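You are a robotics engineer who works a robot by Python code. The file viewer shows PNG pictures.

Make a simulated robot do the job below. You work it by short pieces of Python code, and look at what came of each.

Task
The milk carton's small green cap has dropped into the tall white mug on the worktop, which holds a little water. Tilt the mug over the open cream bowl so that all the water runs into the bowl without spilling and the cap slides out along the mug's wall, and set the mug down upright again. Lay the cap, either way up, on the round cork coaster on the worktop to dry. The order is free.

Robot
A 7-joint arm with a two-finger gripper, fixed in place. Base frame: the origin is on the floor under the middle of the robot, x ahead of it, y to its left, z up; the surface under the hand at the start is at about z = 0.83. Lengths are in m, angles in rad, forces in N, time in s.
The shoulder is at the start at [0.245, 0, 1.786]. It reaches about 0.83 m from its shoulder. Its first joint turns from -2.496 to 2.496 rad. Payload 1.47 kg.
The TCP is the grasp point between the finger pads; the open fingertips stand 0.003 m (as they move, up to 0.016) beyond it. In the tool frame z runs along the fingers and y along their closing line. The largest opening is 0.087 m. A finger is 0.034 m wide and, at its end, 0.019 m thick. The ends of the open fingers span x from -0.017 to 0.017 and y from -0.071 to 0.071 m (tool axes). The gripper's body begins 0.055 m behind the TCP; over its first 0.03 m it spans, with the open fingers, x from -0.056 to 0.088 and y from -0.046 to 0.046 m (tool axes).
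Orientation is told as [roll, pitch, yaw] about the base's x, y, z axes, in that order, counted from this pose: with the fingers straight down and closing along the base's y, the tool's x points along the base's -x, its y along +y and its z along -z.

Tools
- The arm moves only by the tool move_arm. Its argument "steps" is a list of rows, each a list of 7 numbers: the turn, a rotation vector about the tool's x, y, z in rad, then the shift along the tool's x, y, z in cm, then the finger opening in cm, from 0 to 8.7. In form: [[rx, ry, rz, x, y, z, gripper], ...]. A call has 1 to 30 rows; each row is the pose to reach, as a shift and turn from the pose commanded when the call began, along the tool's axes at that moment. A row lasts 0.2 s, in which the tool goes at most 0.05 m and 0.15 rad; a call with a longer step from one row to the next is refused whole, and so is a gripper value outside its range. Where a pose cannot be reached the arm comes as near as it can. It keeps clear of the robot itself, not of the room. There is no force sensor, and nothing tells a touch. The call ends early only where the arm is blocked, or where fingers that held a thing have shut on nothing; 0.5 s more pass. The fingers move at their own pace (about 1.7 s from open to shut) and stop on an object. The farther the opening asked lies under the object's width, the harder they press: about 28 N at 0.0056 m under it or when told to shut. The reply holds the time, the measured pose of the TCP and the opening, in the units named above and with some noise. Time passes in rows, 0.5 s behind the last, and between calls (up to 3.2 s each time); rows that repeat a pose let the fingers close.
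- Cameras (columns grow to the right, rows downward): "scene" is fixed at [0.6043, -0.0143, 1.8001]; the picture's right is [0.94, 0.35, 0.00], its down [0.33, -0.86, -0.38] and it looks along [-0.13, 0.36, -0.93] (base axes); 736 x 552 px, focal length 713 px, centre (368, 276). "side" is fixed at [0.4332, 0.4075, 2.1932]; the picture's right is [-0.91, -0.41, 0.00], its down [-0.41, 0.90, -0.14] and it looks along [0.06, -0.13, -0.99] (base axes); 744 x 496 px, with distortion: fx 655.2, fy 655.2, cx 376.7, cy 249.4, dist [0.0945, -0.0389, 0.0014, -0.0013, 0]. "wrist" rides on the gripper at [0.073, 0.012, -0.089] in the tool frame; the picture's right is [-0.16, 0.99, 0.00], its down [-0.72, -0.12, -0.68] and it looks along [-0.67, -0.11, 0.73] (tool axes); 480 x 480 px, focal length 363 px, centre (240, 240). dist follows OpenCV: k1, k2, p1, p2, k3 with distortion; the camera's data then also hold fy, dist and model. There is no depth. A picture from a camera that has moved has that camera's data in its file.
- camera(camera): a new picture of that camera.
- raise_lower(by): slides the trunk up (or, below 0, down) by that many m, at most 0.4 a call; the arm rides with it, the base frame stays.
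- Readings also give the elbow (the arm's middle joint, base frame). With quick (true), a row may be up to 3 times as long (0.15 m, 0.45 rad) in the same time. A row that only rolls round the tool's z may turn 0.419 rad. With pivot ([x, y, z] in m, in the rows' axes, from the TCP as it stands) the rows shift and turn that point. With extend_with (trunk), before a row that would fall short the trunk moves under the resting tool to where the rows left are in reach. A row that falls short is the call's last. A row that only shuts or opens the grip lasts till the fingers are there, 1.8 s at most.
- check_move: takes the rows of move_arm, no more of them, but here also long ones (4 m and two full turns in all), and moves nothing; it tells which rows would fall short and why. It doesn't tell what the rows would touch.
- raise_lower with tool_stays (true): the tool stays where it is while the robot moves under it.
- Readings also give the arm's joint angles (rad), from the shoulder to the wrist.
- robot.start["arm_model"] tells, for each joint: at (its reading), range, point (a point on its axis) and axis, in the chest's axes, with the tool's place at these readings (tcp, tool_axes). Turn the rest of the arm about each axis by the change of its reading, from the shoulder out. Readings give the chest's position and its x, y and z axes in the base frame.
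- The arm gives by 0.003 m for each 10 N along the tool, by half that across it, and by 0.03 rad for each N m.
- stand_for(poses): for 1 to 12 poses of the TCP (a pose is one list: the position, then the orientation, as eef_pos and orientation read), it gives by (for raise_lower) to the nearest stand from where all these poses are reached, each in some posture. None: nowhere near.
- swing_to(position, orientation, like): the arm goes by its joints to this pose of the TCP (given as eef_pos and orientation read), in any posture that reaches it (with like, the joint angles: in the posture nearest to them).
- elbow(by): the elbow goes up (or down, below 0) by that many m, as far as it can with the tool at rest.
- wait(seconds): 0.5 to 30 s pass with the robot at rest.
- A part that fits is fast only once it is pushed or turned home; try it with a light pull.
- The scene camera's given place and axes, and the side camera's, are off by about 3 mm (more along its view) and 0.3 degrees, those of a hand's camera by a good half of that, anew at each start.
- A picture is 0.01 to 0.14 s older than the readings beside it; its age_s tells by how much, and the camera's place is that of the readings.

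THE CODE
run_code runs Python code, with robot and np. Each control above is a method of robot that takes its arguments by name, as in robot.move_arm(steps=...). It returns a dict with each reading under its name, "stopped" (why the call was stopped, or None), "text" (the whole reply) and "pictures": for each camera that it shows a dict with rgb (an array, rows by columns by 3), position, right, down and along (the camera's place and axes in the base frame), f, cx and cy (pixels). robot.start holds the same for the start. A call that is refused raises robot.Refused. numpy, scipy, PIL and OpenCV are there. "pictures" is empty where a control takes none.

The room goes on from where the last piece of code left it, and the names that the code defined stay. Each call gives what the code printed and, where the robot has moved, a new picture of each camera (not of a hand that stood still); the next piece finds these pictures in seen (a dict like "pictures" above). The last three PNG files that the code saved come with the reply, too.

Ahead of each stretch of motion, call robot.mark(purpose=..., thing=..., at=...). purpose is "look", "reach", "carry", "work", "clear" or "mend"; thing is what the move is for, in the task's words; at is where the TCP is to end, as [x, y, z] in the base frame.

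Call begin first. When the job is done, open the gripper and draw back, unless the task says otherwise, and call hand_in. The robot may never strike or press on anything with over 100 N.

Request:
begin()

```text
The code runs in /workdir/runs/start0.
time: 0.0
eef_pos: [0.432, 0.0324, 1.2512]
orientation: [0.0, -0.001, 0.002]
finger_gap: 0.0871
joint angles: [-0.326, -0.07, -0.483, 0.641, -1.033, -0.642, -0.499]
elbow: [0.2915, 0.1076, 1.4504]
trunk travel left (down, up): [-1.076, 0.164]
chest position: [0.0003, -0.0004, 1.7012]
chest axes: [[1.0, 0.0004, 0.0], [-0.0004, 1.0, 0.0], [0.0, 0.0, 1.0]]
at 0 s; pictures: scene, wrist, side
```

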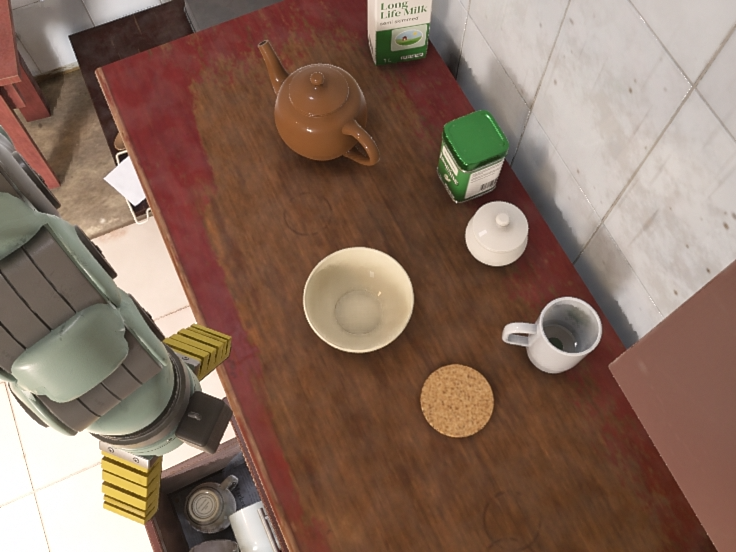

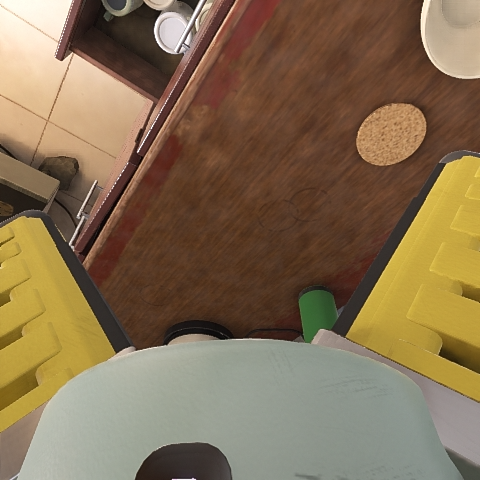

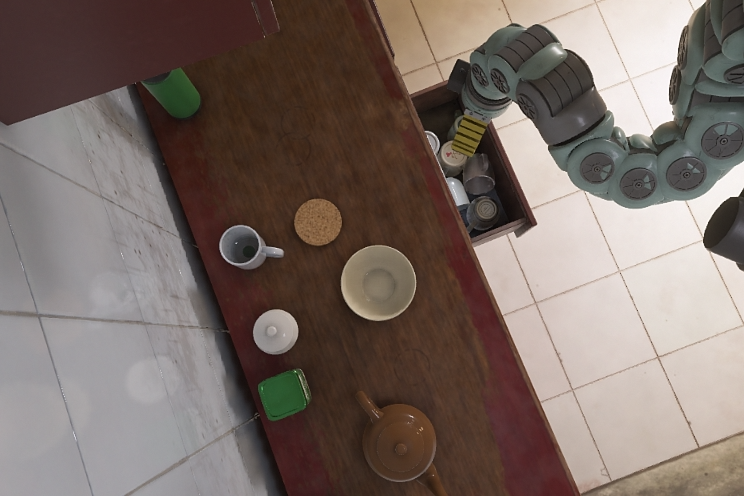

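```python
import numpy as np, cv2
from PIL import Image
s=robot.start
print(s.keys())
for k,v in s.items():
    if k!='pictures': print(k,v)
for k,p in s['pictures'].items():
    print(k,{a:b for a,b in p.items() if a!='rgb'})
def crop(p,x0,y0,x1,y1,sc,name):
    im=Image.fromarray(p['rgb']).crop((x0,y0,x1,y1)).resize(((x1-x0)*sc,(y1-y0)*sc),Image.BICUBIC); im.save(name)
crop(s['pictures']['scene'],490,280,620,390,8,'a.png')
crop(s['pictures']['side'],205,210,295,285,10,'b.png')
```

```text
dict_keys(['stopped', 'text', 'time', 'eef_pos', 'orientation', 'finger_gap', 'joint angles', 'elbow', 'trunk travel left (down, up)', 'chest position', 'chest axes', 'pictures', 'arm_model'])
stopped None
text time: 0.0
eef_pos: [0.432, 0.0324, 1.2512]
orientation: [0.0, -0.001, 0.002]
finger_gap: 0.0871
joint angles: [-0.326, -0.07, -0.483, 0.641, -1.033, -0.642, -0.499]
elbow: [0.2915, 0.1076, 1.4504]
trunk travel left (down, up): [-1.076, 0.164]
chest position: [0.0003, -0.0004, 1.7012]
chest axes: [[1.0, 0.0004, 0.0], [-0.0004, 1.0, 0.0], [0.0, 0.0, 1.0]]
time 0.0
eef_pos [0.432, 0.0324, 1.2512]
orientation [0.0, -0.001, 0.002]
finger_gap 0.0871
joint angles [-0.326, -0.07, -0.483, 0.641, -1.033, -0.642, -0.499]
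elbow [0.2915, 0.1076, 1.4504]
trunk travel left (down, up) [-1.076, 0.164]
chest position [0.0003, -0.0004, 1.7012]
chest axes [[1.0, 0.0004, 0.0], [-0.0004, 1.0, 0.0], [0.0, 0.0, 1.0]]
arm_model {'at': [-0.32568, -0.06999, -0.48276, 0.64001, -1.03271, -0.64298, -0.49899], 'range': [[-2.46091, 2.46091], [-0.41888, 0.64577], [-0.62832, 0.62832], [-0.29671, 0.64577], [-2.86234, 2.86234], [-0.68068, 0.68068], [-3.00197, 3.00197]], 'point': [[0.245, 0.0, 0.085], [0.2357, -0.0031, -0.0934], [0.2112, 0.0116, -0.18], [0.289, 0.1091, -0.2501], [0.3276, 0.0881, -0.2336], [0.4316, 0.0315, -0.2675], [0.4316, 0.0315, -0.3275]], 'axis': [[0.0, 0.0, -1.0], [0.9599, -2.8423, 0.0], [-1.8532, -0.6259, 0.4169], [0.0788, -2.3761, -3.2168], [0.8228, -0.4473, 0.3505], [-1.4327, -2.6358, -0.0002], [0.0002, 0.0, -1.0]], 'slides': [False, False, False, False, False, False, False], 'tcp': [0.4317, 0.0315, -0.4499], 'tool_axes': [[-1.0, -0.0011, -0.0002], [-0.0011, 1.0, 0.0], [0.0002, 0.0, -1.0]]}
scene {'position': array([ 0.6043, -0.0143,  1.8001]), 'right': array([0.935 , 0.3545, 0.    ]), 'down': array([ 0.328 , -0.865 , -0.3797]), 'along': array([-0.1346,  0.3551, -0.9251]), 'f': 713.1, 'cx': 368.0, 'cy': 276.0, 'age_s': 0.035}
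wrist {'position': array([0.3593, 0.0449, 1.3406]), 'right': array([1.555e-01, 9.879e-01, 5.000e-04]), 'down': array([ 0.7236, -0.1142,  0.6807]), 'along': array([ 0.6725, -0.1055, -0.7325]), 'f': 363.4, 'cx': 240.0, 'cy': 240.0, 'age_s': 0.018}
side {'position': array([0.4332, 0.4075, 2.1932]), 'right': array([-0.9118, -0.4106,  0.    ]), 'down': array([-0.4067,  0.903 , -0.1385]), 'along': array([ 0.0569, -0.1263, -0.9904]), 'f': 655.2, 'cx': 376.7, 'cy': 249.4, 'fy': 655.2, 'dist': array([ 0.0945, -0.0389,  0.0014, -0.0013,  0.    ]), 'model': 'radial', 'age_s': 0.044}
at 0 s; pictures: a.png, b.png
```

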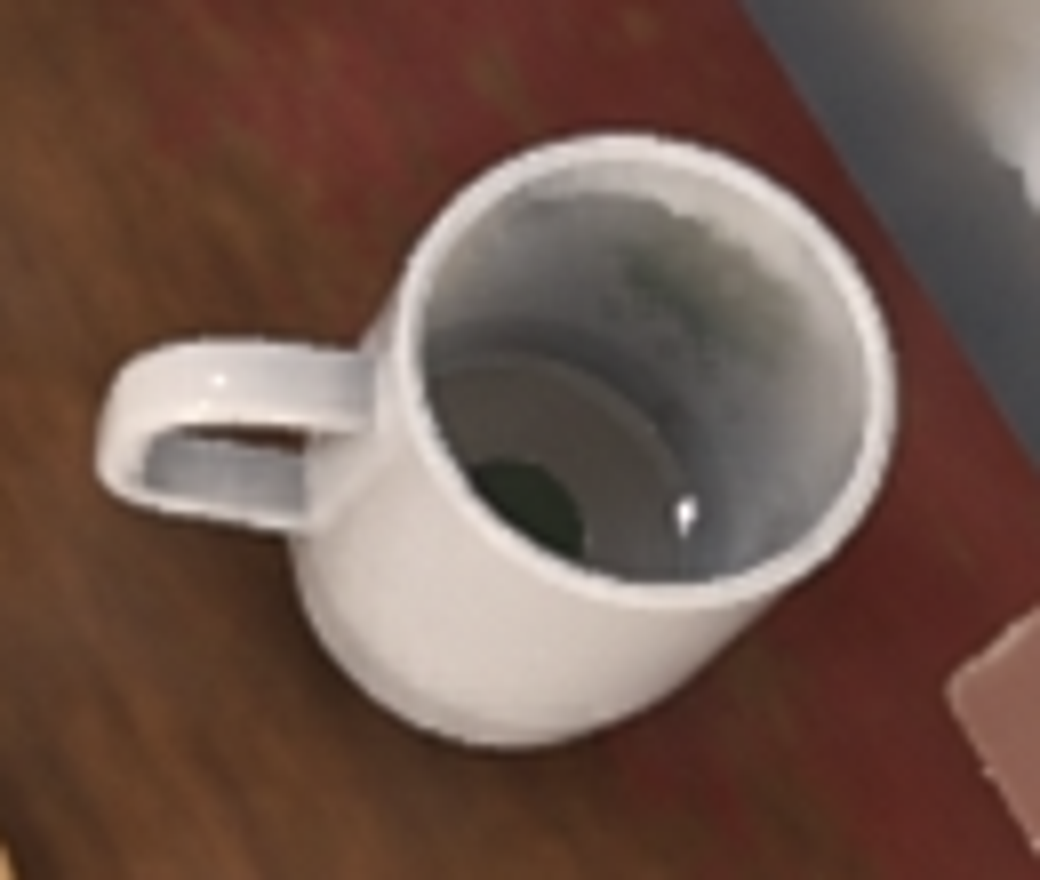

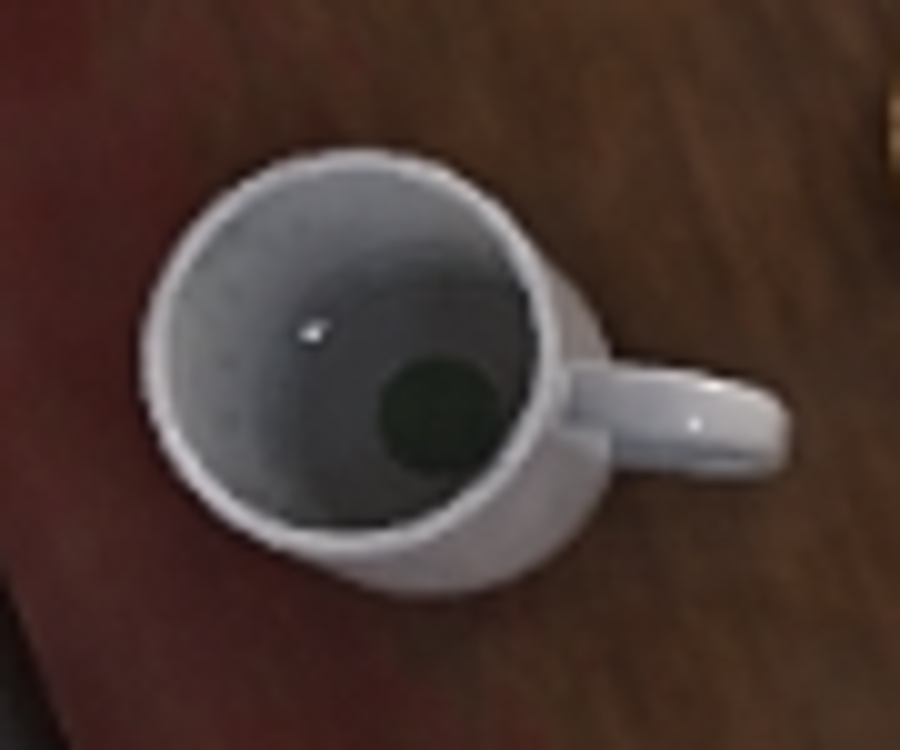

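```python
from scipy.spatial.transform import Rotation as Rot
from scipy.optimize import least_squares
P0=s['pictures']
def ray(p,u,v):
    if 'dist' in p:
        K=np.array([[p['f'],0,p['cx']],[0,p.get('fy',p['f']),p['cy']],[0,0,1]])
        x,y=cv2.undistortPoints(np.array([[[u,v]]],float),K,np.array(p['dist']))[0,0]
    else: x,y=(u-p['cx'])/p['f'],(v-p['cy'])/p['f']
    d=p['right']*x+p['down']*y+p['along']; return d/np.linalg.norm(d)
def onz(p,u,v,z):
    d=ray(p,u,v); return p['position']+d*(z-p['position'][2])/d[2]
def proj(p,X):
    X=np.atleast_2d(X)-p['position']
    z=X@p['along']; x=X@p['right']/z; y=X@p['down']/z
    if 'dist' in p:
        k1,k2,p1,p2,k3=p['dist']; r2=x*x+y*y; f=1+k1*r2+k2*r2**2+k3*r2**3
        x,y=x*f+2*p1*x*y+p2*(r2+2*x*x), y*f+p1*(r2+2*y*y)+2*p2*x*y
    return np.c_[p['cx']+p['f']*x,p['cy']+p.get('fy',p['f'])*y]
def tri(obs):
    A=np.zeros((3,3));b=np.zeros(3)
    for p,u,v in obs:
        d=ray(p,u,v);M=np.eye(3)-np.outer(d,d);A+=M;b+=M@p['position']
    X=np.linalg.solve(A,b)
    return X,[np.round(proj(p,X)[0]-[u,v],1) for p,u,v in obs]
np.set_printoptions(precision=4,suppress=True,linewidth=150)
sc,sd,wr=P0['scene'],P0['side'],P0['wrist']
print('coaster',tri([(sc,457,400.5),(sd,318,222),(wr,391.5,134)]))
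print('mug rim',tri([(sc,490+645/8,280+370/8),(sd,205+35.1,210+35.1)]))
print('bowl rim',tri([(sc,358.5,299),(sd,378.5,283)]))
print('bowl bottom',tri([(sc,357.5,311),(sd,378,284)]))
print('sugar knob',tri([(sc,504,218),(sd,271,331)]))
crop(sc,290,235,430,365,7,'a.png')
crop(sd,330,235,430,330,9,'b.png')
Image.fromarray(sd['rgb']).resize((1488,992),Image.BICUBIC).save('c.png')
```

```text
coaster (array([0.6457, 0.23  , 0.8325]), [array([ 2.5, -0.6]), array([ 1.3, -0.2]), array([-0.1, -0.5])])
mug rim (array([0.7478, 0.347 , 0.931 ]), [array([2.2, 0.2]), array([1.4, 0.3])])
bowl rim (array([0.4744, 0.3003, 0.889 ]), [array([ 2.2, -0.1]), array([1.5, 0. ])])
bowl bottom (array([0.4746, 0.2984, 0.8454]), [array([ 3.1, -0.2]), array([2.1, 0. ])])
sugar knob (array([0.6237, 0.4719, 0.9201]), [array([2., 0.]), array([1.4, 0.2])])
at 0 s; pictures: a.png, b.png, c.png
```

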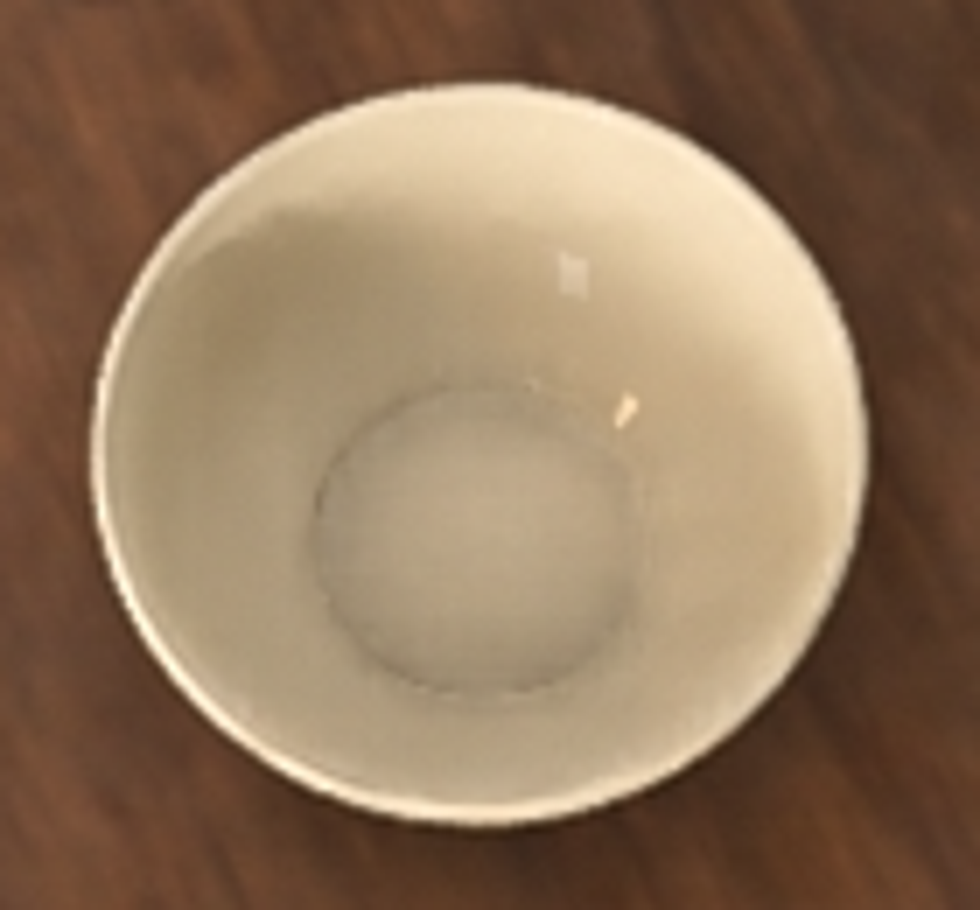

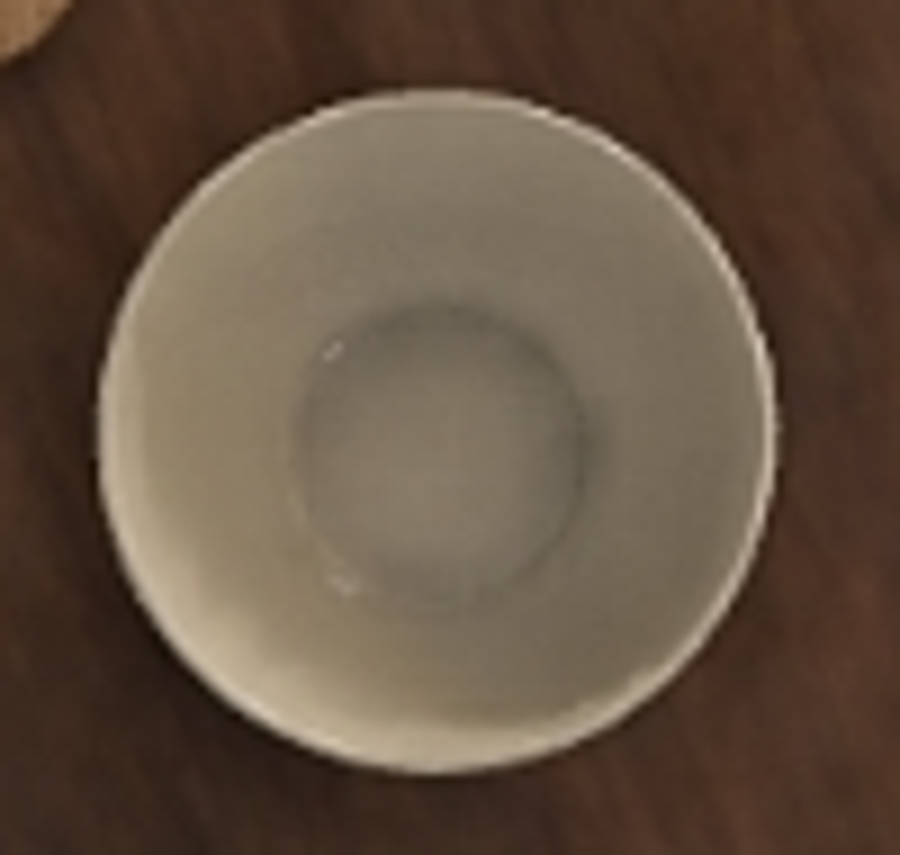

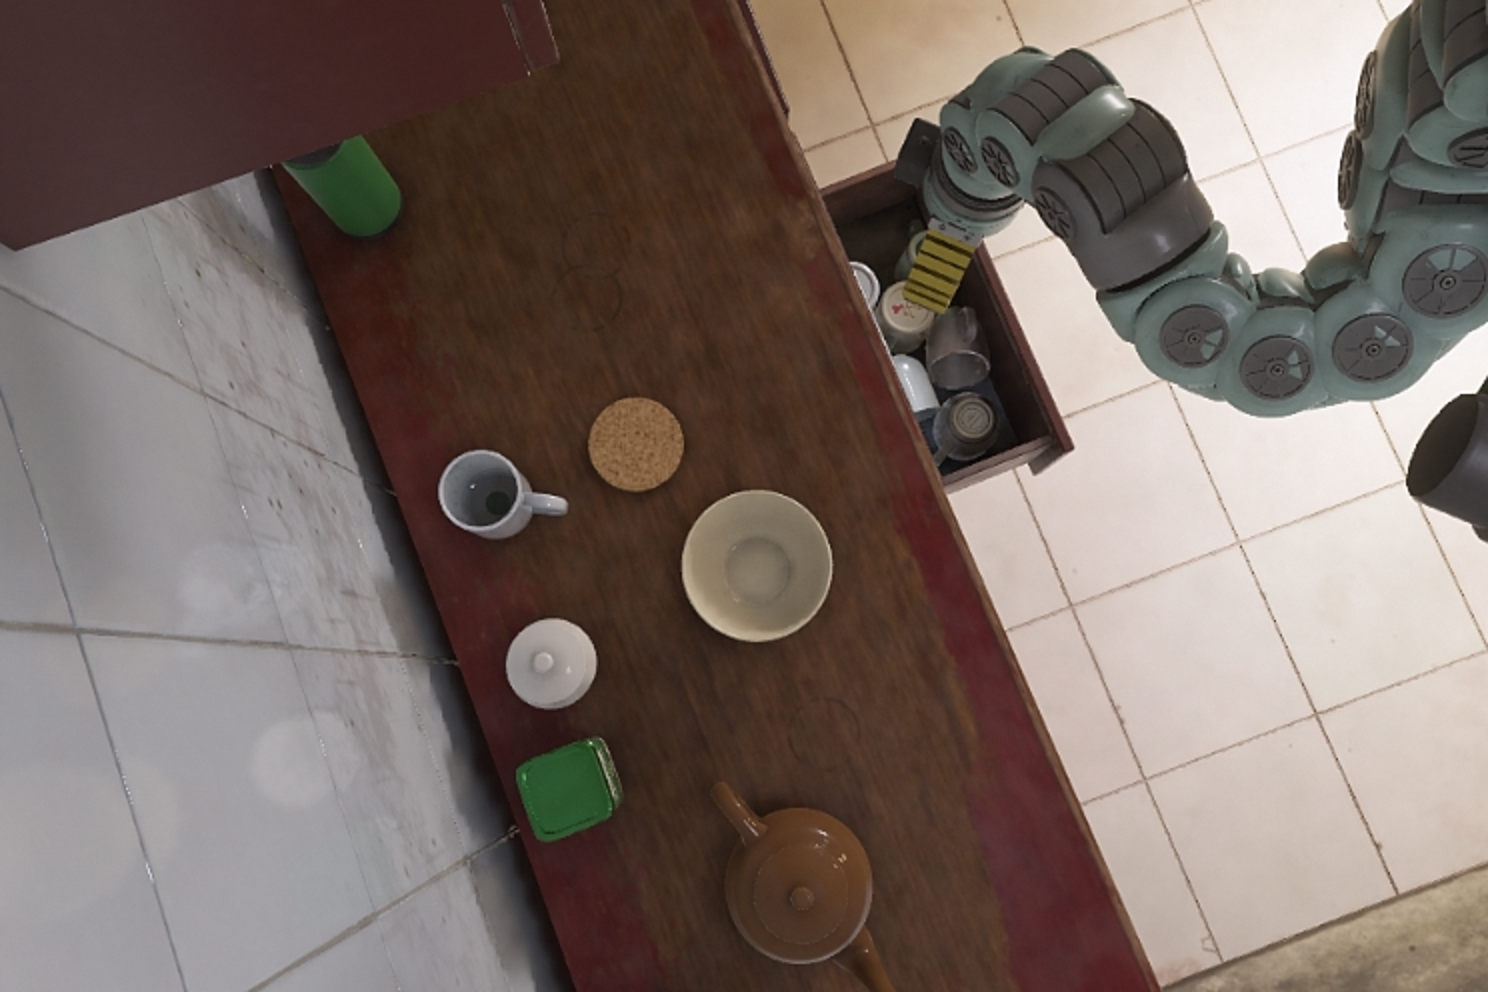

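```python
def circ(c,r,n=120):
    a=np.linspace(0,2*np.pi,n); return np.c_[c[0]+r*np.cos(a),c[1]+r*np.sin(a),np.full(n,c[2])]
def fitc(p,pts,z):
    Q=np.array([onz(p,u,v,z)[:2] for u,v in pts])
    A=np.c_[2*Q,np.ones(len(Q))]; x=np.linalg.lstsq(A,(Q**2).sum(1),rcond=None)[0]
    r=np.sqrt(x[2]+x[0]**2+x[1]**2); return np.r_[x[:2],r,np.std(np.linalg.norm(Q-x[:2],axis=1))]
def cp(pts,x0,y0,k): return [(x0+u/k,y0+v/k) for u,v in pts]
m_sc=cp([(620,130),(760,168),(860,270),(897,400),(860,530),(770,592),(670,608),(540,570),(440,480),(392,340),(430,225),(520,155)],490,280,8)
m_sd=cp([(350,148),(470,185),(540,265),(560,360),(525,460),(440,535),(340,553),(230,515),(160,435),(141,355),(175,250),(250,178)],205,210,10)
b_sc=cp([(480,82),(700,148),(830,290),(868,450),(820,630),(680,775),(480,828),(280,770),(140,630),(90,450),(135,285),(280,135)],290,235,7)
b_sd=cp([(440,88),(640,158),(750,300),(778,430),(730,600),(600,735),(435,775),(260,722),(140,600),(97,430),(145,260),(270,133)],330,235,9)
for z in [.92,.93,.94]: print('mug',z,fitc(sc,m_sc,z),fitc(sd,m_sd,z))
for z in [.88,.89,.90]: print('bowl',z,fitc(sc,b_sc,z),fitc(sd,b_sd,z))
print('front edge',[onz(sd,*q,.83) for q in [(371,0),(472,245),(580,496)]],[onz(sc,*q,.83) for q in [(96,70),(285,552)]])
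print('back edge',[onz(sd,*q,.83) for q in [(137,84),(229,331),(288,496)]],[onz(sc,*q,.83) for q in [(432,40),(624,345)]])
print('mug base',fitc(sc,cp([(292,540),(310,620),(370,700),(450,740),(520,748),(600,735),(670,700)],490,280,8),.835), fitc(sd,cp([(605,345),(612,460),(570,535),(500,582),(425,597),(370,588)],205,210,10),.835))
print('handle top near body',tri([(sc,490+365/8,280+392/8),(sd,205+57.5,210+39.5)]))
print('handle tip',tri([(sc,490+110/8,280+420/8),(sd,205+78.5,210+43)]))
for z in [1.3,1.35,1.4,1.45,1.5]: print(z,'cab scene',onz(sc,609,366,z),onz(sc,736,261,z),onz(sc,716,552,z),' side',onz(sd,7,125,z),onz(sd,280,32,z))
```

```text
mug 0.92 [0.747  0.3516 0.0407 0.0005] [0.7532 0.3469 0.0401 0.0004]
mug 0.93 [0.7454 0.3474 0.0402 0.0005] [0.7506 0.3473 0.0398 0.0004]
mug 0.94 [0.7438 0.3433 0.0397 0.0005] [0.7481 0.3478 0.0395 0.0004]
bowl 0.88 [0.4701 0.3033 0.0772 0.0007] [0.4775 0.3    0.0762 0.0005]
bowl 0.89 [0.4715 0.2998 0.0763 0.0007] [0.4772 0.3008 0.0756 0.0005]
bowl 0.9 [0.473  0.2964 0.0755 0.0007] [0.4769 0.3016 0.075  0.0005]
front edge [array([ 0.7495, -0.2649,  0.83  ]), array([0.3329, 0.143 , 0.83  ]), array([-0.0521,  0.5143,  0.83  ])] [array([-0.0929,  0.5446,  0.83  ]), array([ 0.4989, -0.0333,  0.83  ])]
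back edge [array([1.1259, 0.1179, 0.83  ]), array([0.7183, 0.5119, 0.83  ]), array([0.4693, 0.7517, 0.83  ])] [array([0.4111, 0.8026, 0.83  ]), array([0.8391, 0.3878, 0.83  ])]
mug base [0.7456 0.3463 0.0377 0.0006] [0.753  0.348  0.0381 0.0001]
handle top near body (array([0.7093, 0.3358, 0.9101]), [array([2.2, 0.1]), array([1.4, 0.3])])
handle tip (array([0.6728, 0.3239, 0.8897]), [array([1.9, 0.1]), array([1.2, 0.2])])
1.3 cab scene [0.7188 0.1737 1.3   ] [0.7903 0.289  1.3   ] [0.8136 0.0759 1.3   ]  side [1.0185 0.3443 1.3   ] [0.7389 0.0644 1.3   ]
1.35 cab scene [0.7074 0.1549 1.35  ] [0.7717 0.2587 1.35  ] [0.7927 0.0669 1.35  ]  side [0.9857 0.3478 1.35  ] [0.7218 0.0836 1.35  ]
1.4 cab scene [0.6959 0.1361 1.4   ] [0.7531 0.2284 1.4   ] [0.7717 0.0578 1.4   ]  side [0.953  0.3513 1.4   ] [0.7047 0.1028 1.4   ]
1.45 cab scene [0.6845 0.1173 1.45  ] [0.7345 0.198  1.45  ] [0.7508 0.0488 1.45  ]  side [0.9202 0.3549 1.45  ] [0.6876 0.122  1.45  ]
1.5 cab scene [0.673  0.0985 1.5   ] [0.7159 0.1677 1.5   ] [0.7299 0.0398 1.5   ]  side [0.8874 0.3584 1.5   ] [0.6705 0.1412 1.5   ]
at 0 s; pictures: none, as the robot has not moved
```

```python
R0=np.diag([-1.,1,-1])
def Rof(o): return Rot.from_euler('xyz',o).as_matrix()@R0
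def oof(R): return Rot.from_matrix(R@R0.T).as_euler('xyz')
Rs=Rof(s['orientation']); ps=np.array(s['eef_pos'])
def tool_plane(p,u,v,R,t,x=0.017):
    d=R.T@ray(p,u,v); o=R.T@(p['position']-t); return o+d*(x-o[0])/d[0]
for q in [(333,330),(345,335),(440,160),(447,163),(478,153),(133,347),(120,350),(47,214),(40,217),(0,222)]:
    print(q,tool_plane(wr,*q,Rs,ps))
Image.fromarray(wr['rgb']).resize((1200,1200),Image.BICUBIC).save('a.png')
crop(sc,60,290,280,540,4,'b.png')
crop(sd,420,10,620,180,5,'c.png')
```

```text
(333, 330) [ 0.017   0.02   -0.0543]
(345, 335) [ 0.017   0.0217 -0.0554]
(440, 160) [ 0.017   0.0555 -0.0075]
(447, 163) [ 0.017   0.0566 -0.0093]
(478, 153) [ 0.017   0.0651 -0.0067]
(133, 347) [ 0.017  -0.016  -0.0541]
(120, 350) [ 0.017  -0.0184 -0.0545]
(47, 214) [ 0.017  -0.052  -0.0084]
(40, 217) [ 0.017  -0.0537 -0.0094]
(0, 222) [ 0.017  -0.0661 -0.0093]
at 0 s; pictures: a.png, b.png, c.png
```

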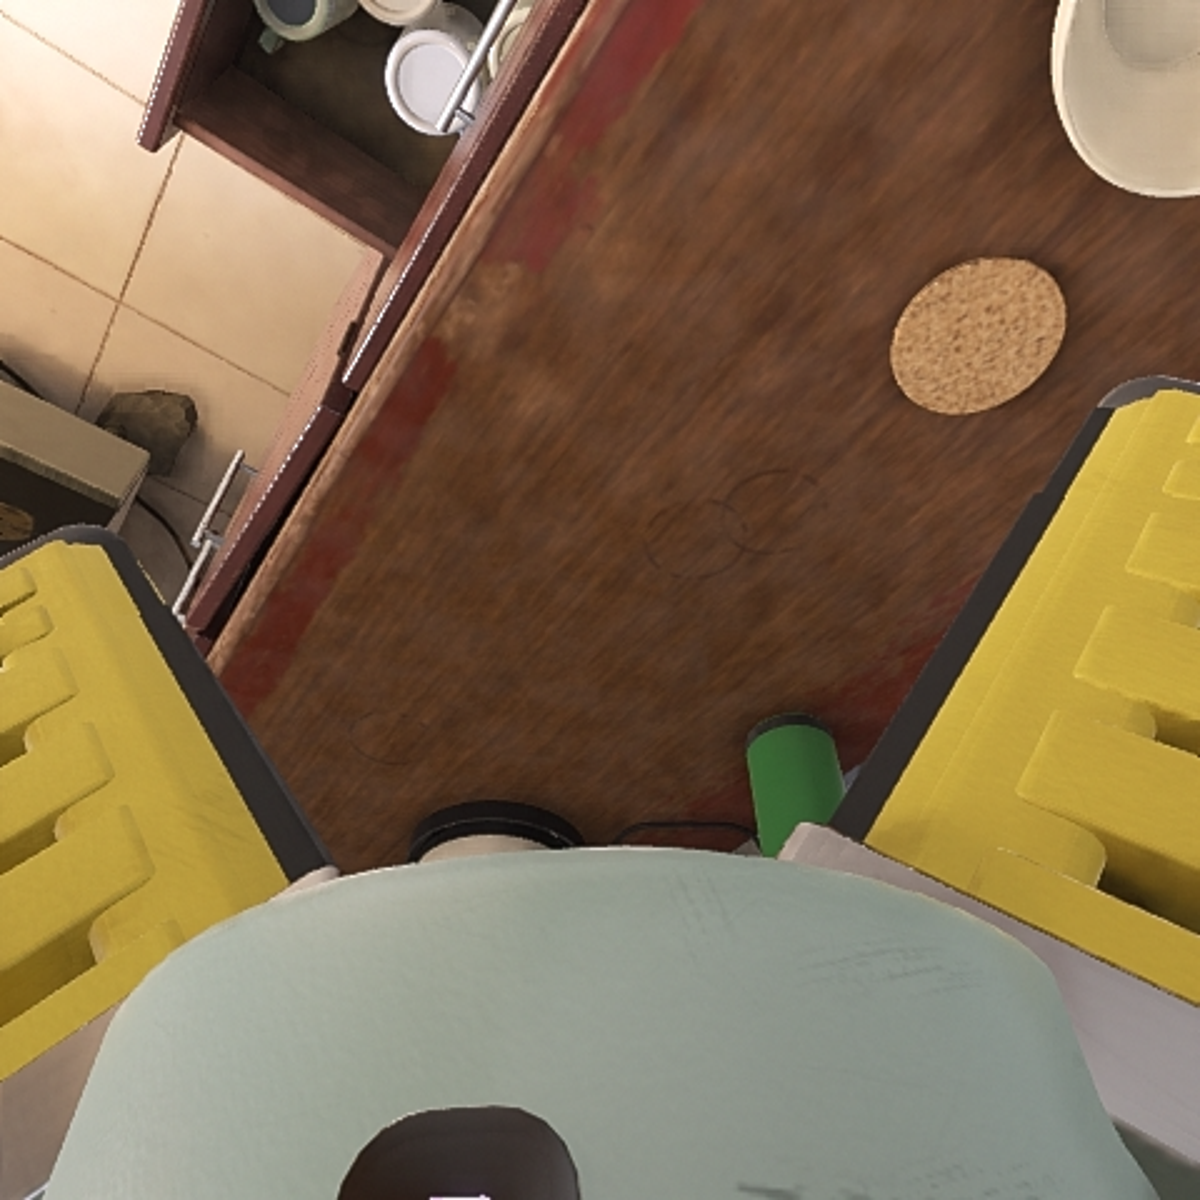

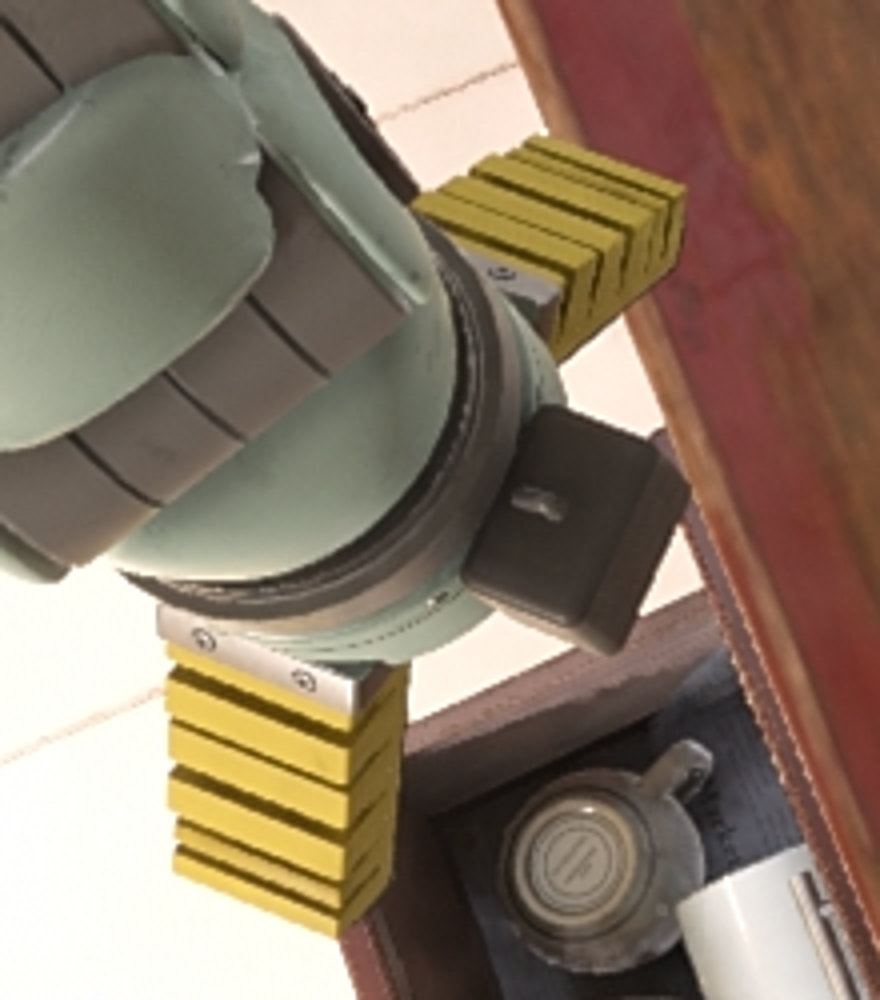

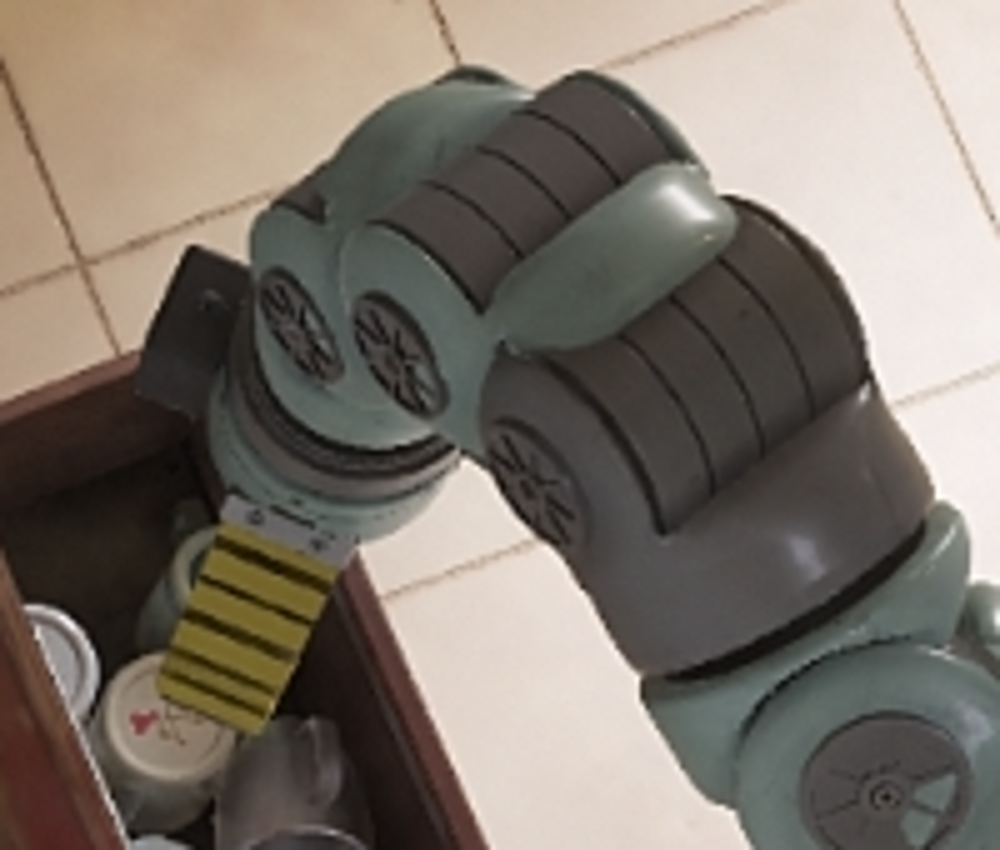

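```python
am=s['arm_model']
AX=[(0,0,-1),(0,-1,0),(-1,0,0),(0,-1,0),(0,0,-1),(0,-1,0),(0,0,-1)]
NS=[1,3,2,4,1,3,1]
def rotv(a,t):
    a=np.array(a,float);K=np.array([[0,-a[2],a[1]],[a[2],0,-a[0]],[-a[1],a[0],0]]);return np.eye(3)+np.sin(t)*K+(1-np.cos(t))*K@K
def fk(q,L,full=False,Rt=None):
    d1,L2,d2,L3,d3,L4,d4,L6,d6=L
    gaps=[[d1],[L2,L2,d2],[L3,d3],[L4,L4,L4,d4/2],[d4/2],[L6,L6,d6/2],[d6/2]]
    p=np.array([.245,0,.085]);R=np.eye(3);pts=[];axs=[]
    for j in range(7):
        pj=[];axs.append(R@np.array(AX[j]));Rj=rotv(AX[j],q[j])
        for g in gaps[j]:
            pj.append(p); R=R@Rj; p=p-R[:,2]*g
        pts.append(np.array(pj))
    if Rt is not None: R=R@Rt
    return (p,R,pts,axs) if full else (p,R)
q0=np.array(am['at'])
def res(L):
    p,R,pts,axs=fk(q0,L,True); r=list(p-am['tcp'])
    for j in range(7):
        r+=list(np.cross(pts[j].mean(0)-am['point'][j],axs[j]))
    return np.r_[r,1e-3*(L-np.array([.1,.06,.06,.06,.06,.06,.1,.05,.14]))]
f=least_squares(res,[.1,.06,.06,.06,.06,.06,.1,.05,.14]); L=f.x
print(L,L.sum(),f.fun)
p,R,pts,axs=fk(q0,L,True); print(np.array(axs)*np.array(NS)[:,None]); 
Rt=R.T@np.array(am['tool_axes']).T; print(Rt); print(pts)
def row(p,R,g,pc,Rc): return list(Rot.from_matrix(Rc.T@R).as_rotvec())+list(100*Rc.T@(np.array(p)-pc))+[g]
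print(robot.check_move(steps=[row(ps+[.1,.1,0],Rs,8,ps,Rs)]))
print('cap',tri([(sc,554,346.2),(sd,249,251.5)]))
```

```text
[ 0.0731  0.1108 -0.0682  0.091  -0.0056  0.0542  0.0869  0.0366  0.1727] 0.5514397758668531 [ 0.0093  0.0023  0.     -0.      0.      0.     -0.0047 -0.0016  0.0005  0.0003 -0.0013 -0.0007  0.0283 -0.028   0.0214 -0.0112 -0.0254 -0.006
  0.0117 -0.0064  0.0192 -0.0023  0.0094  0.     -0.      0.0001 -0.0001  0.     -0.0001 -0.     -0.     -0.      0.    ]
[[ 0.      0.     -1.    ]
 [ 0.9599 -2.8423  0.    ]
 [-1.8533 -0.6259  0.4169]
 [ 0.0786 -2.3757 -3.2171]
 [ 0.8228 -0.4474  0.3505]
 [-1.4331 -2.6356 -0.0004]
 [ 0.      0.0001 -1.    ]]
[[-1.     -0.0001  0.0002]
 [-0.0001  1.     -0.0001]
 [-0.0002 -0.0001 -1.    ]]
[array([[0.245, 0.   , 0.085]]), array([[ 0.245 ,  0.    ,  0.0119],
       [ 0.2377, -0.0025, -0.0986],
       [ 0.223 , -0.0074, -0.2083]]), array([[ 0.2365, -0.0029, -0.1416],
       [ 0.2071,  0.0318, -0.2204]]), array([[ 0.2092,  0.0276, -0.2173],
       [ 0.2229,  0.07  , -0.2482],
       [ 0.2652,  0.0977, -0.2677],
       [ 0.3193,  0.0999, -0.268 ]]), array([[ 0.3551,  0.0805, -0.2528]]), array([[ 0.3908,  0.0611, -0.2375],
       [ 0.4217,  0.0443, -0.2478],
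       [ 0.441 ,  0.0338, -0.2772]]), array([[ 0.441 ,  0.0338, -0.3635]])]
{'stopped': None, 'text': 'every row is in reach', 'every row is in reach': '', 'pictures': {}}
cap (array([0.7478, 0.3473, 0.8417]), [array([1.9, 0.1]), array([1.2, 0.3])])
at 0 s; pictures: scene, wrist, side
```

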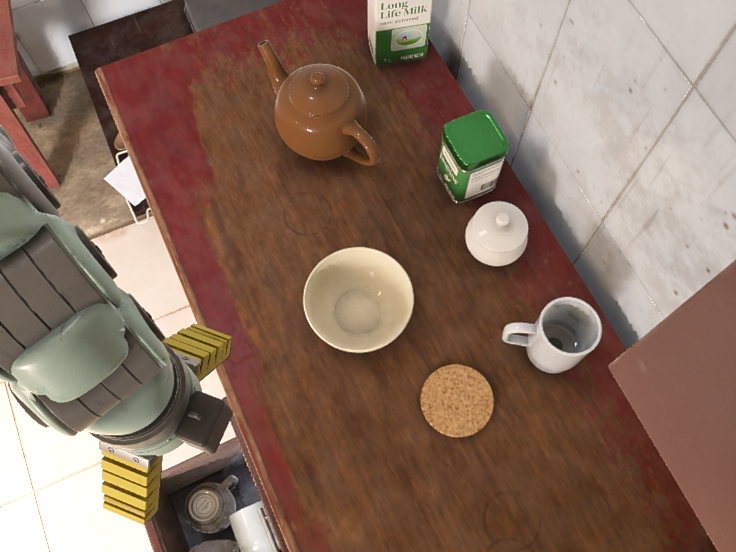

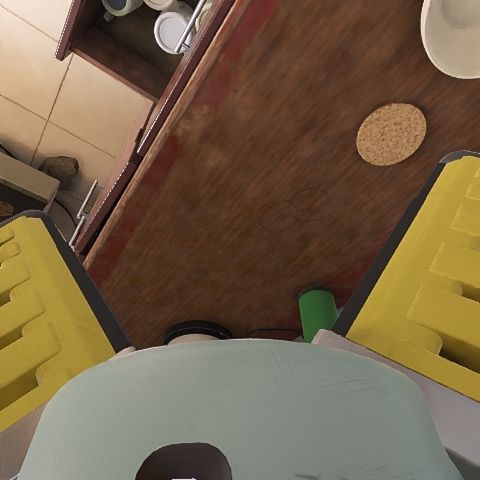

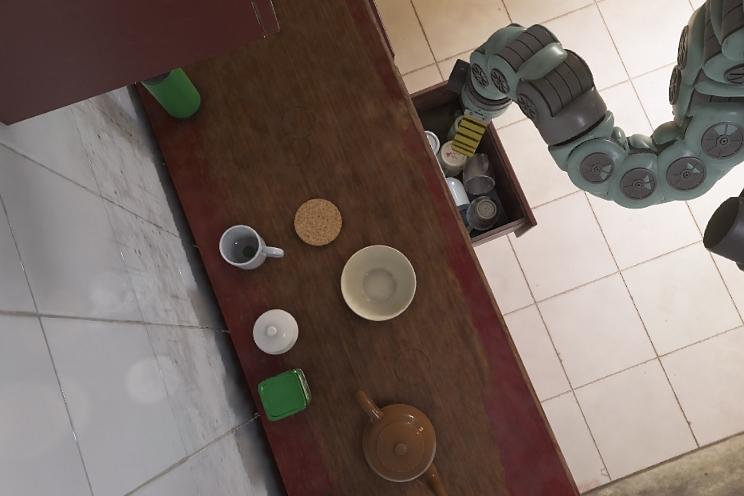

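```python
def res(L):
    p,R,pts,axs=fk(q0,L,True); r=list(p-am['tcp'])
    for j in [1,2,3,5]: r+=list(pts[j][-1]-am['point'][j])
    return np.r_[r,1e-4*(L-np.array([.1,.05,.05,.05,.05,.05,.1,.05,.18]))]
f=least_squares(res,[.1,.05,.05,.05,.05,.05,.1,.05,.18]); L=f.x
print(L,L@[1,2,1,1,1,3,1,2,1],np.abs(f.fun).max())
p,R,pts,axs=fk(q0,L,True)
Rt=np.diag([-1.,1,-1])
im=sd['rgb'].copy(); im=cv2.resize(im,None,fx=2,fy=2)
for X in np.vstack(pts+[p[None]]):
    u=proj(sd,X+[0,0,1.7012])[0]*2; cv2.circle(im,(int(u[0]),int(u[1])),5,(255,0,0),-1)
Image.fromarray(im).save('a.png')
# averaged still pictures
def avg(cam,n=6):
    ps_=[robot.camera(camera=cam)['pictures'][cam] for _ in range(n)]
    p=dict(ps_[-1]); p['rgb']=np.mean([q['rgb'] for q in ps_],0).round().astype(np.uint8); return p
sc=avg('scene'); sd=avg('side')
crop(sc,495,312,545,357,20,'b.png'); crop(sd,252,236,292,266,24,'c.png')
```

```text
[0.0851 0.0469 0.047  0.047  0.047  0.047  0.0952 0.047  0.1824] 0.8323023006172605 5.365244733707142e-05
at 0 s; pictures: a.png, b.png, c.png
```

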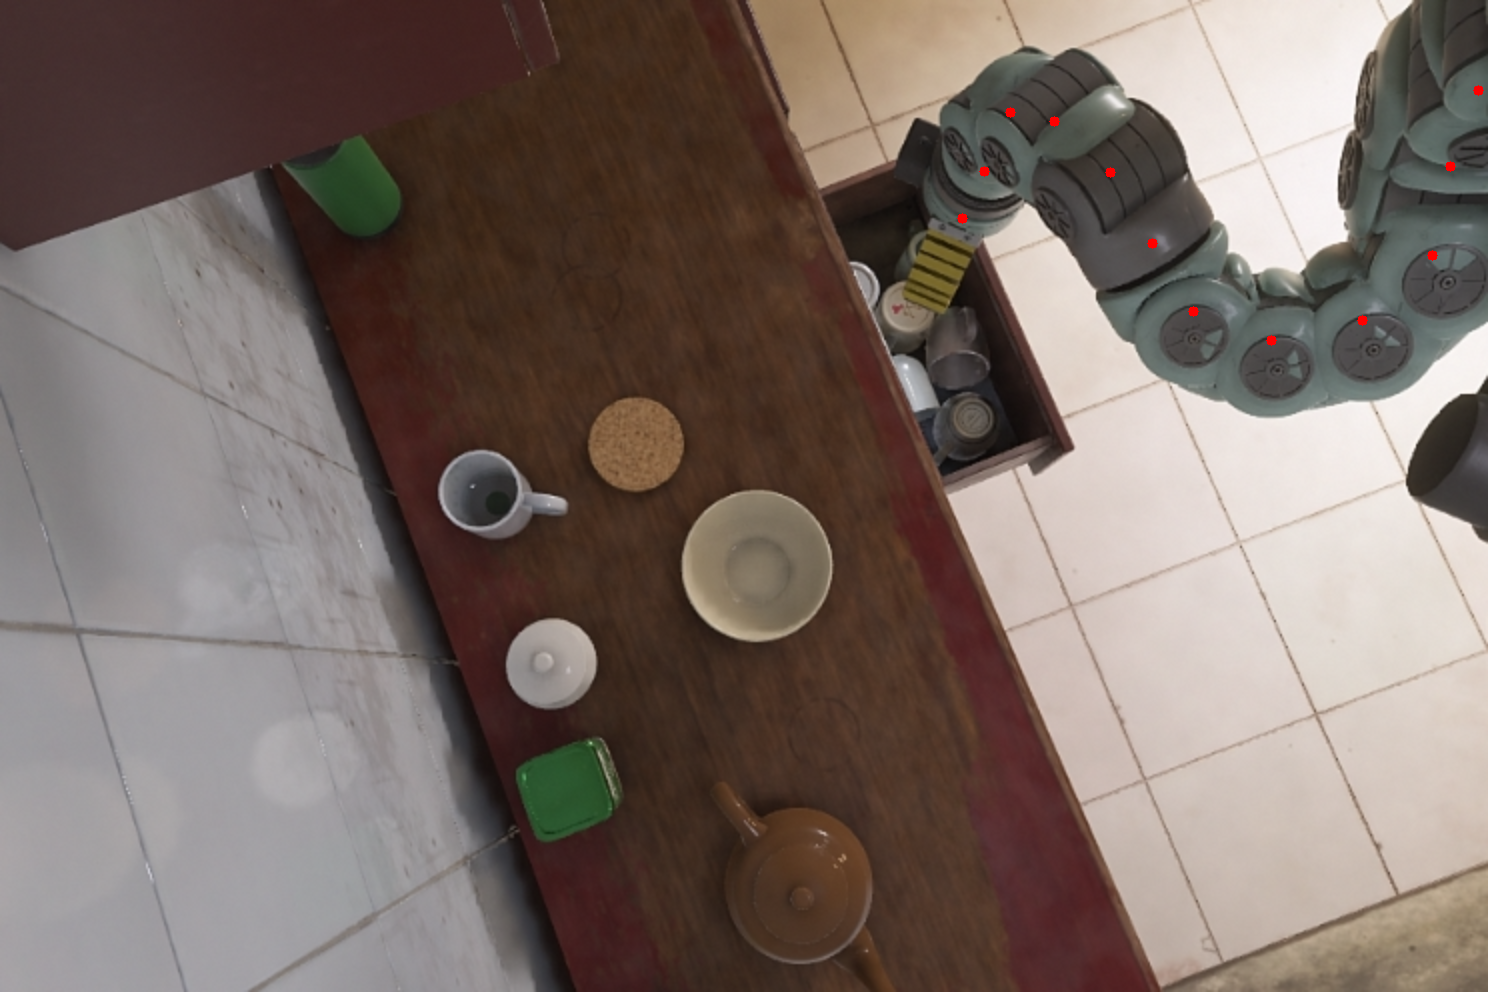

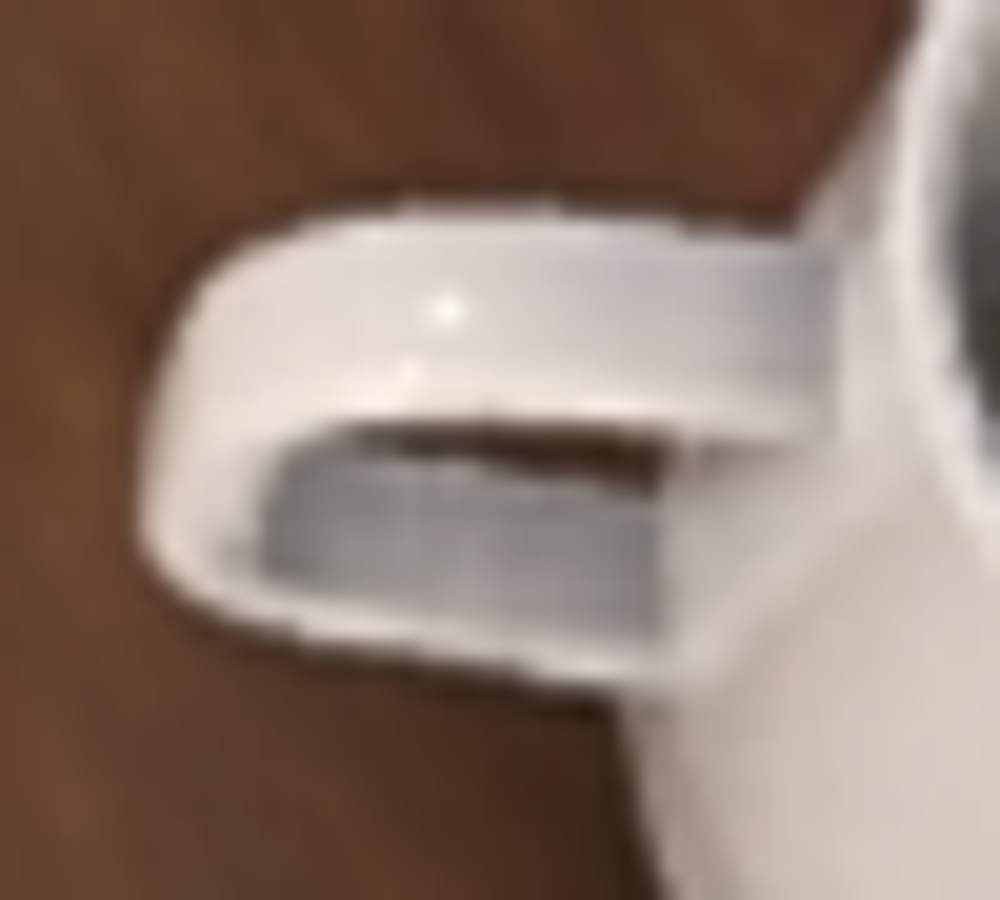

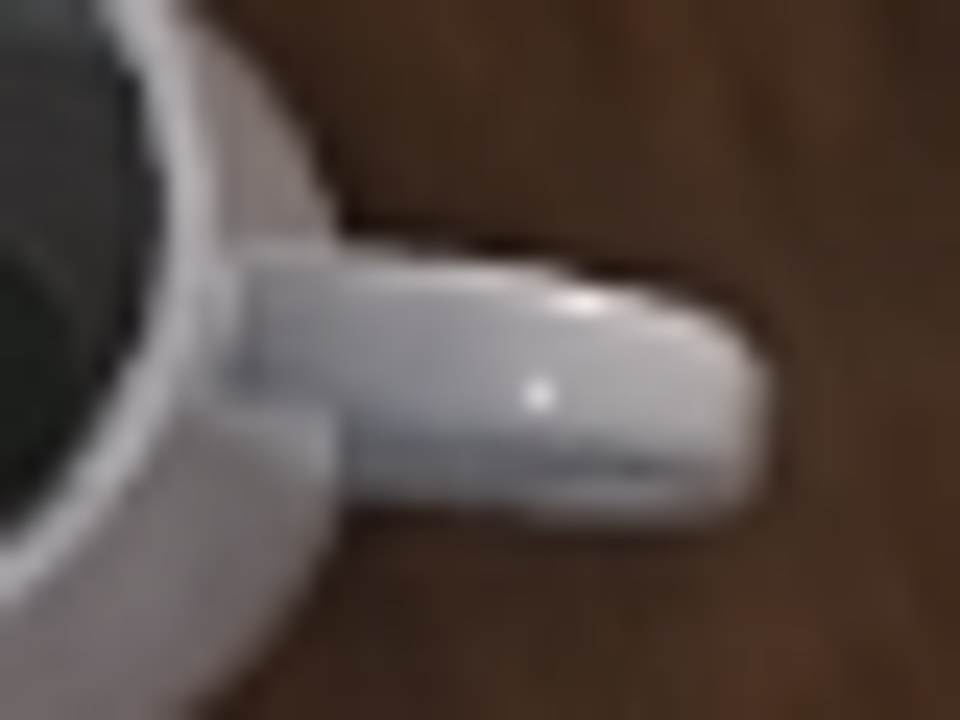

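```python
mug=np.array([0.748,0.3473]); 
# handle yaw from the side camera (own mug centre)
ms=np.array([0.7506,0.3473])
for q,z in [((240,325),.91),((480,340),.913),((765,425),.885)]:
    X=onz(sd,252+q[0]/24,236+q[1]/24,z); d=ms-X[:2]; print(X,np.degrees(np.arctan2(d[1],d[0])),np.linalg.norm(d))
print('width',np.linalg.norm(onz(sd,252+300/24,236+245/24,.91)-onz(sd,252+290/24,236+410/24,.91)))
for yaw in [16,17,18]:
    e=np.array([np.cos(np.radians(yaw)),np.sin(np.radians(yaw)),0]); n=np.array([-e[1],e[0],0]); c=np.array([0.7454,0.3474,0])
    def onpl(p,u,v,off):
        d=ray(p,u,v); t=((c+n*off-p['position'])@n)/(d@n); X=p['position']+t*d; return np.round([(X-c)@e,X[2]],4)
    print(yaw,'near edge',[tuple(map(float,onpl(sc,495+u/20,312+v/20,-.0065))) for u,v in [(820,425),(600,405),(420,395),(290,420),(210,480),(190,540),(250,600),(450,640),(660,670)]])
    print('far top',[tuple(map(float,onpl(sc,495+u/20,312+v/20,.006))) for u,v in [(800,235),(600,215),(450,205),(300,220),(200,285),(150,400)]])
```

```text
[0.7129 0.3369 0.91  ] 15.469565804593765 0.03910785546440367
[0.6939 0.3301 0.913 ] 16.83965183528798 0.059251649559426266
[0.6748 0.3252 0.885 ] 16.26965012165876 0.07891930053349239
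width 0.013690827638580788
16 near edge [(-0.0399, 0.9085), (-0.0544, 0.909), (-0.066, 0.9082), (-0.0731, 0.901), (-0.0759, 0.8871), (-0.0749, 0.8739), (-0.0687, 0.8618), (-0.054, 0.8564), (-0.039, 0.8534)]
far top [(-0.0415, 0.91), (-0.0547, 0.9108), (-0.0645, 0.9105), (-0.0733, 0.9052), (-0.0773, 0.8905), (-0.0763, 0.8657)]
17 near edge [(-0.0405, 0.9106), (-0.0551, 0.9119), (-0.0667, 0.9116), (-0.0739, 0.9048), (-0.0768, 0.8912), (-0.0758, 0.878), (-0.0695, 0.8656), (-0.0547, 0.8594), (-0.0395, 0.8556)]
far top [(-0.0418, 0.9121), (-0.0552, 0.9136), (-0.065, 0.9137), (-0.0739, 0.9089), (-0.0779, 0.8945), (-0.0769, 0.8697)]
18 near edge [(-0.0411, 0.9127), (-0.0558, 0.9148), (-0.0675, 0.9151), (-0.0748, 0.9087), (-0.0776, 0.8953), (-0.0766, 0.8821), (-0.0703, 0.8694), (-0.0554, 0.8624), (-0.0401, 0.8578)]
far top [(-0.0422, 0.9142), (-0.0557, 0.9163), (-0.0656, 0.917), (-0.0745, 0.9126), (-0.0785, 0.8985), (-0.0776, 0.8738)]
at 0 s; pictures: none, as the robot has not moved
```

```python
rng=np.array(am['range']); NSa=np.array(NS)
Rz=lambda d:rotv((0,0,1),np.radians(d)); Ry=lambda d:rotv((0,1,0),np.radians(d))
def jac(q):
    p,R,pts,axs=fk(q,L,True,Rt); J=np.zeros((6,7))
    for j in range(7):
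        J[:3,j]=NS[j]*np.cross(axs[j],p-pts[j].mean(0)); J[3:,j]=NS[j]*axs[j]
    return p,R,J,pts
mid=rng.mean(1); half=(rng[:,1]-rng[:,0])/2
def ik(pt,Rtg,q,cz,it=25):
    pt=np.array(pt)-[0,0,cz]; q=q.copy()
    for i in range(it):
        p,R,J,pts=jac(q); e=np.r_[pt-p,.2*cv2.Rodrigues(Rtg@R.T)[0].ravel()]
        J=J.copy(); J[3:]*=.2; Jn=J*half
        Ji=Jn.T@np.linalg.inv(Jn@Jn.T+1e-4*np.eye(6)); u=(q-mid)/half
        du=Ji@e+(np.eye(7)-Ji@Jn)@(-.25*u**3)*(i<it-3)
        du*=min(1,.25/max(np.abs(du).max(),1e-9)); q=np.clip(q+du*half,rng[:,0],rng[:,1])
    return q,np.linalg.norm(e),np.vstack(pts)+[0,0,cz]
A=33
def Rg_m(a):
    a=np.radians(a); z=np.array([np.cos(a),0,-np.sin(a)]); x=np.array([np.sin(a),0,np.cos(a)]); return np.c_[x,np.cross(z,x),z]
tg_m=np.array([-.063,0,.066]); ZT=.83; bowl=np.array([.4744,.3003])
def pourpose(psi,phi,th):
    Rm=Rz(psi)@Ry(th)@Rz(-phi); lip_m=Rz(phi)@[.04,0,.10]
    h=np.interp(th,[0,30,60,75,90,135],[1.02,.995,.945,.925,.91,.90])
    lip=np.r_[bowl,h]+Rz(psi)@[-.02,0,0]
    return lip+Rm@(tg_m-lip_m),Rm@Rg_m(A)
pg=np.r_[mug,ZT]+Rz(16.5)@tg_m; Rg=Rz(16.5)@Rg_m(A)
rs=np.random.RandomState(0)
for cz in [1.45,1.4,1.35,1.3,1.25]:
    sols=[]
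    for k in range(14):
        q,e,_=ik(pg,Rg,mid+half*rs.uniform(-.7,.7,7),cz,80)
        if e<1e-3 and all(np.abs(q-x).max()>.3 for x in sols): sols.append(q)
    print(cz); [print('  ',q) for q in sols]
```

```text
1.45
1.4
1.35
   [-0.9742  0.2523  0.0861  0.0942 -0.9924 -0.1567 -1.7619]
   [-0.4517  0.2635 -0.1973  0.0582  1.5809  0.1744  1.5613]
   [-0.6568  0.2511 -0.0889  0.0958 -1.2778 -0.168  -1.7366]
   [-1.2533  0.3026  0.2327 -0.0097  1.8919  0.1061  1.8125]
1.3
   [-0.2753  0.2001 -0.3304  0.168   1.8453  0.2062  0.9428]
   [-0.5596  0.2023 -0.1686  0.215  -0.9554 -0.2263 -2.2979]
   [-1.056   0.2007  0.1543  0.22   -0.4859 -0.2469 -2.2114]
   [-1.6348  0.3617  0.4643 -0.0942  1.786   0.0529  1.9384]
   [ 1.5365 -0.2131 -0.44   -0.0908 -0.1671  0.1755  1.0632]
1.25
   [-1.0719  0.1858  0.1962  0.2955 -0.3063 -0.3265 -2.3636]
   [-1.7986  0.4309  0.6091 -0.131   1.7068  0.0348  1.8199]
   [-1.8097  0.4235  0.6109 -0.1256 -1.2436 -0.0346 -1.4912]
   [-0.349   0.1816 -0.346   0.2578  2.0813  0.2599  0.5785]
at 0 s; pictures: none, as the robot has not moved
```

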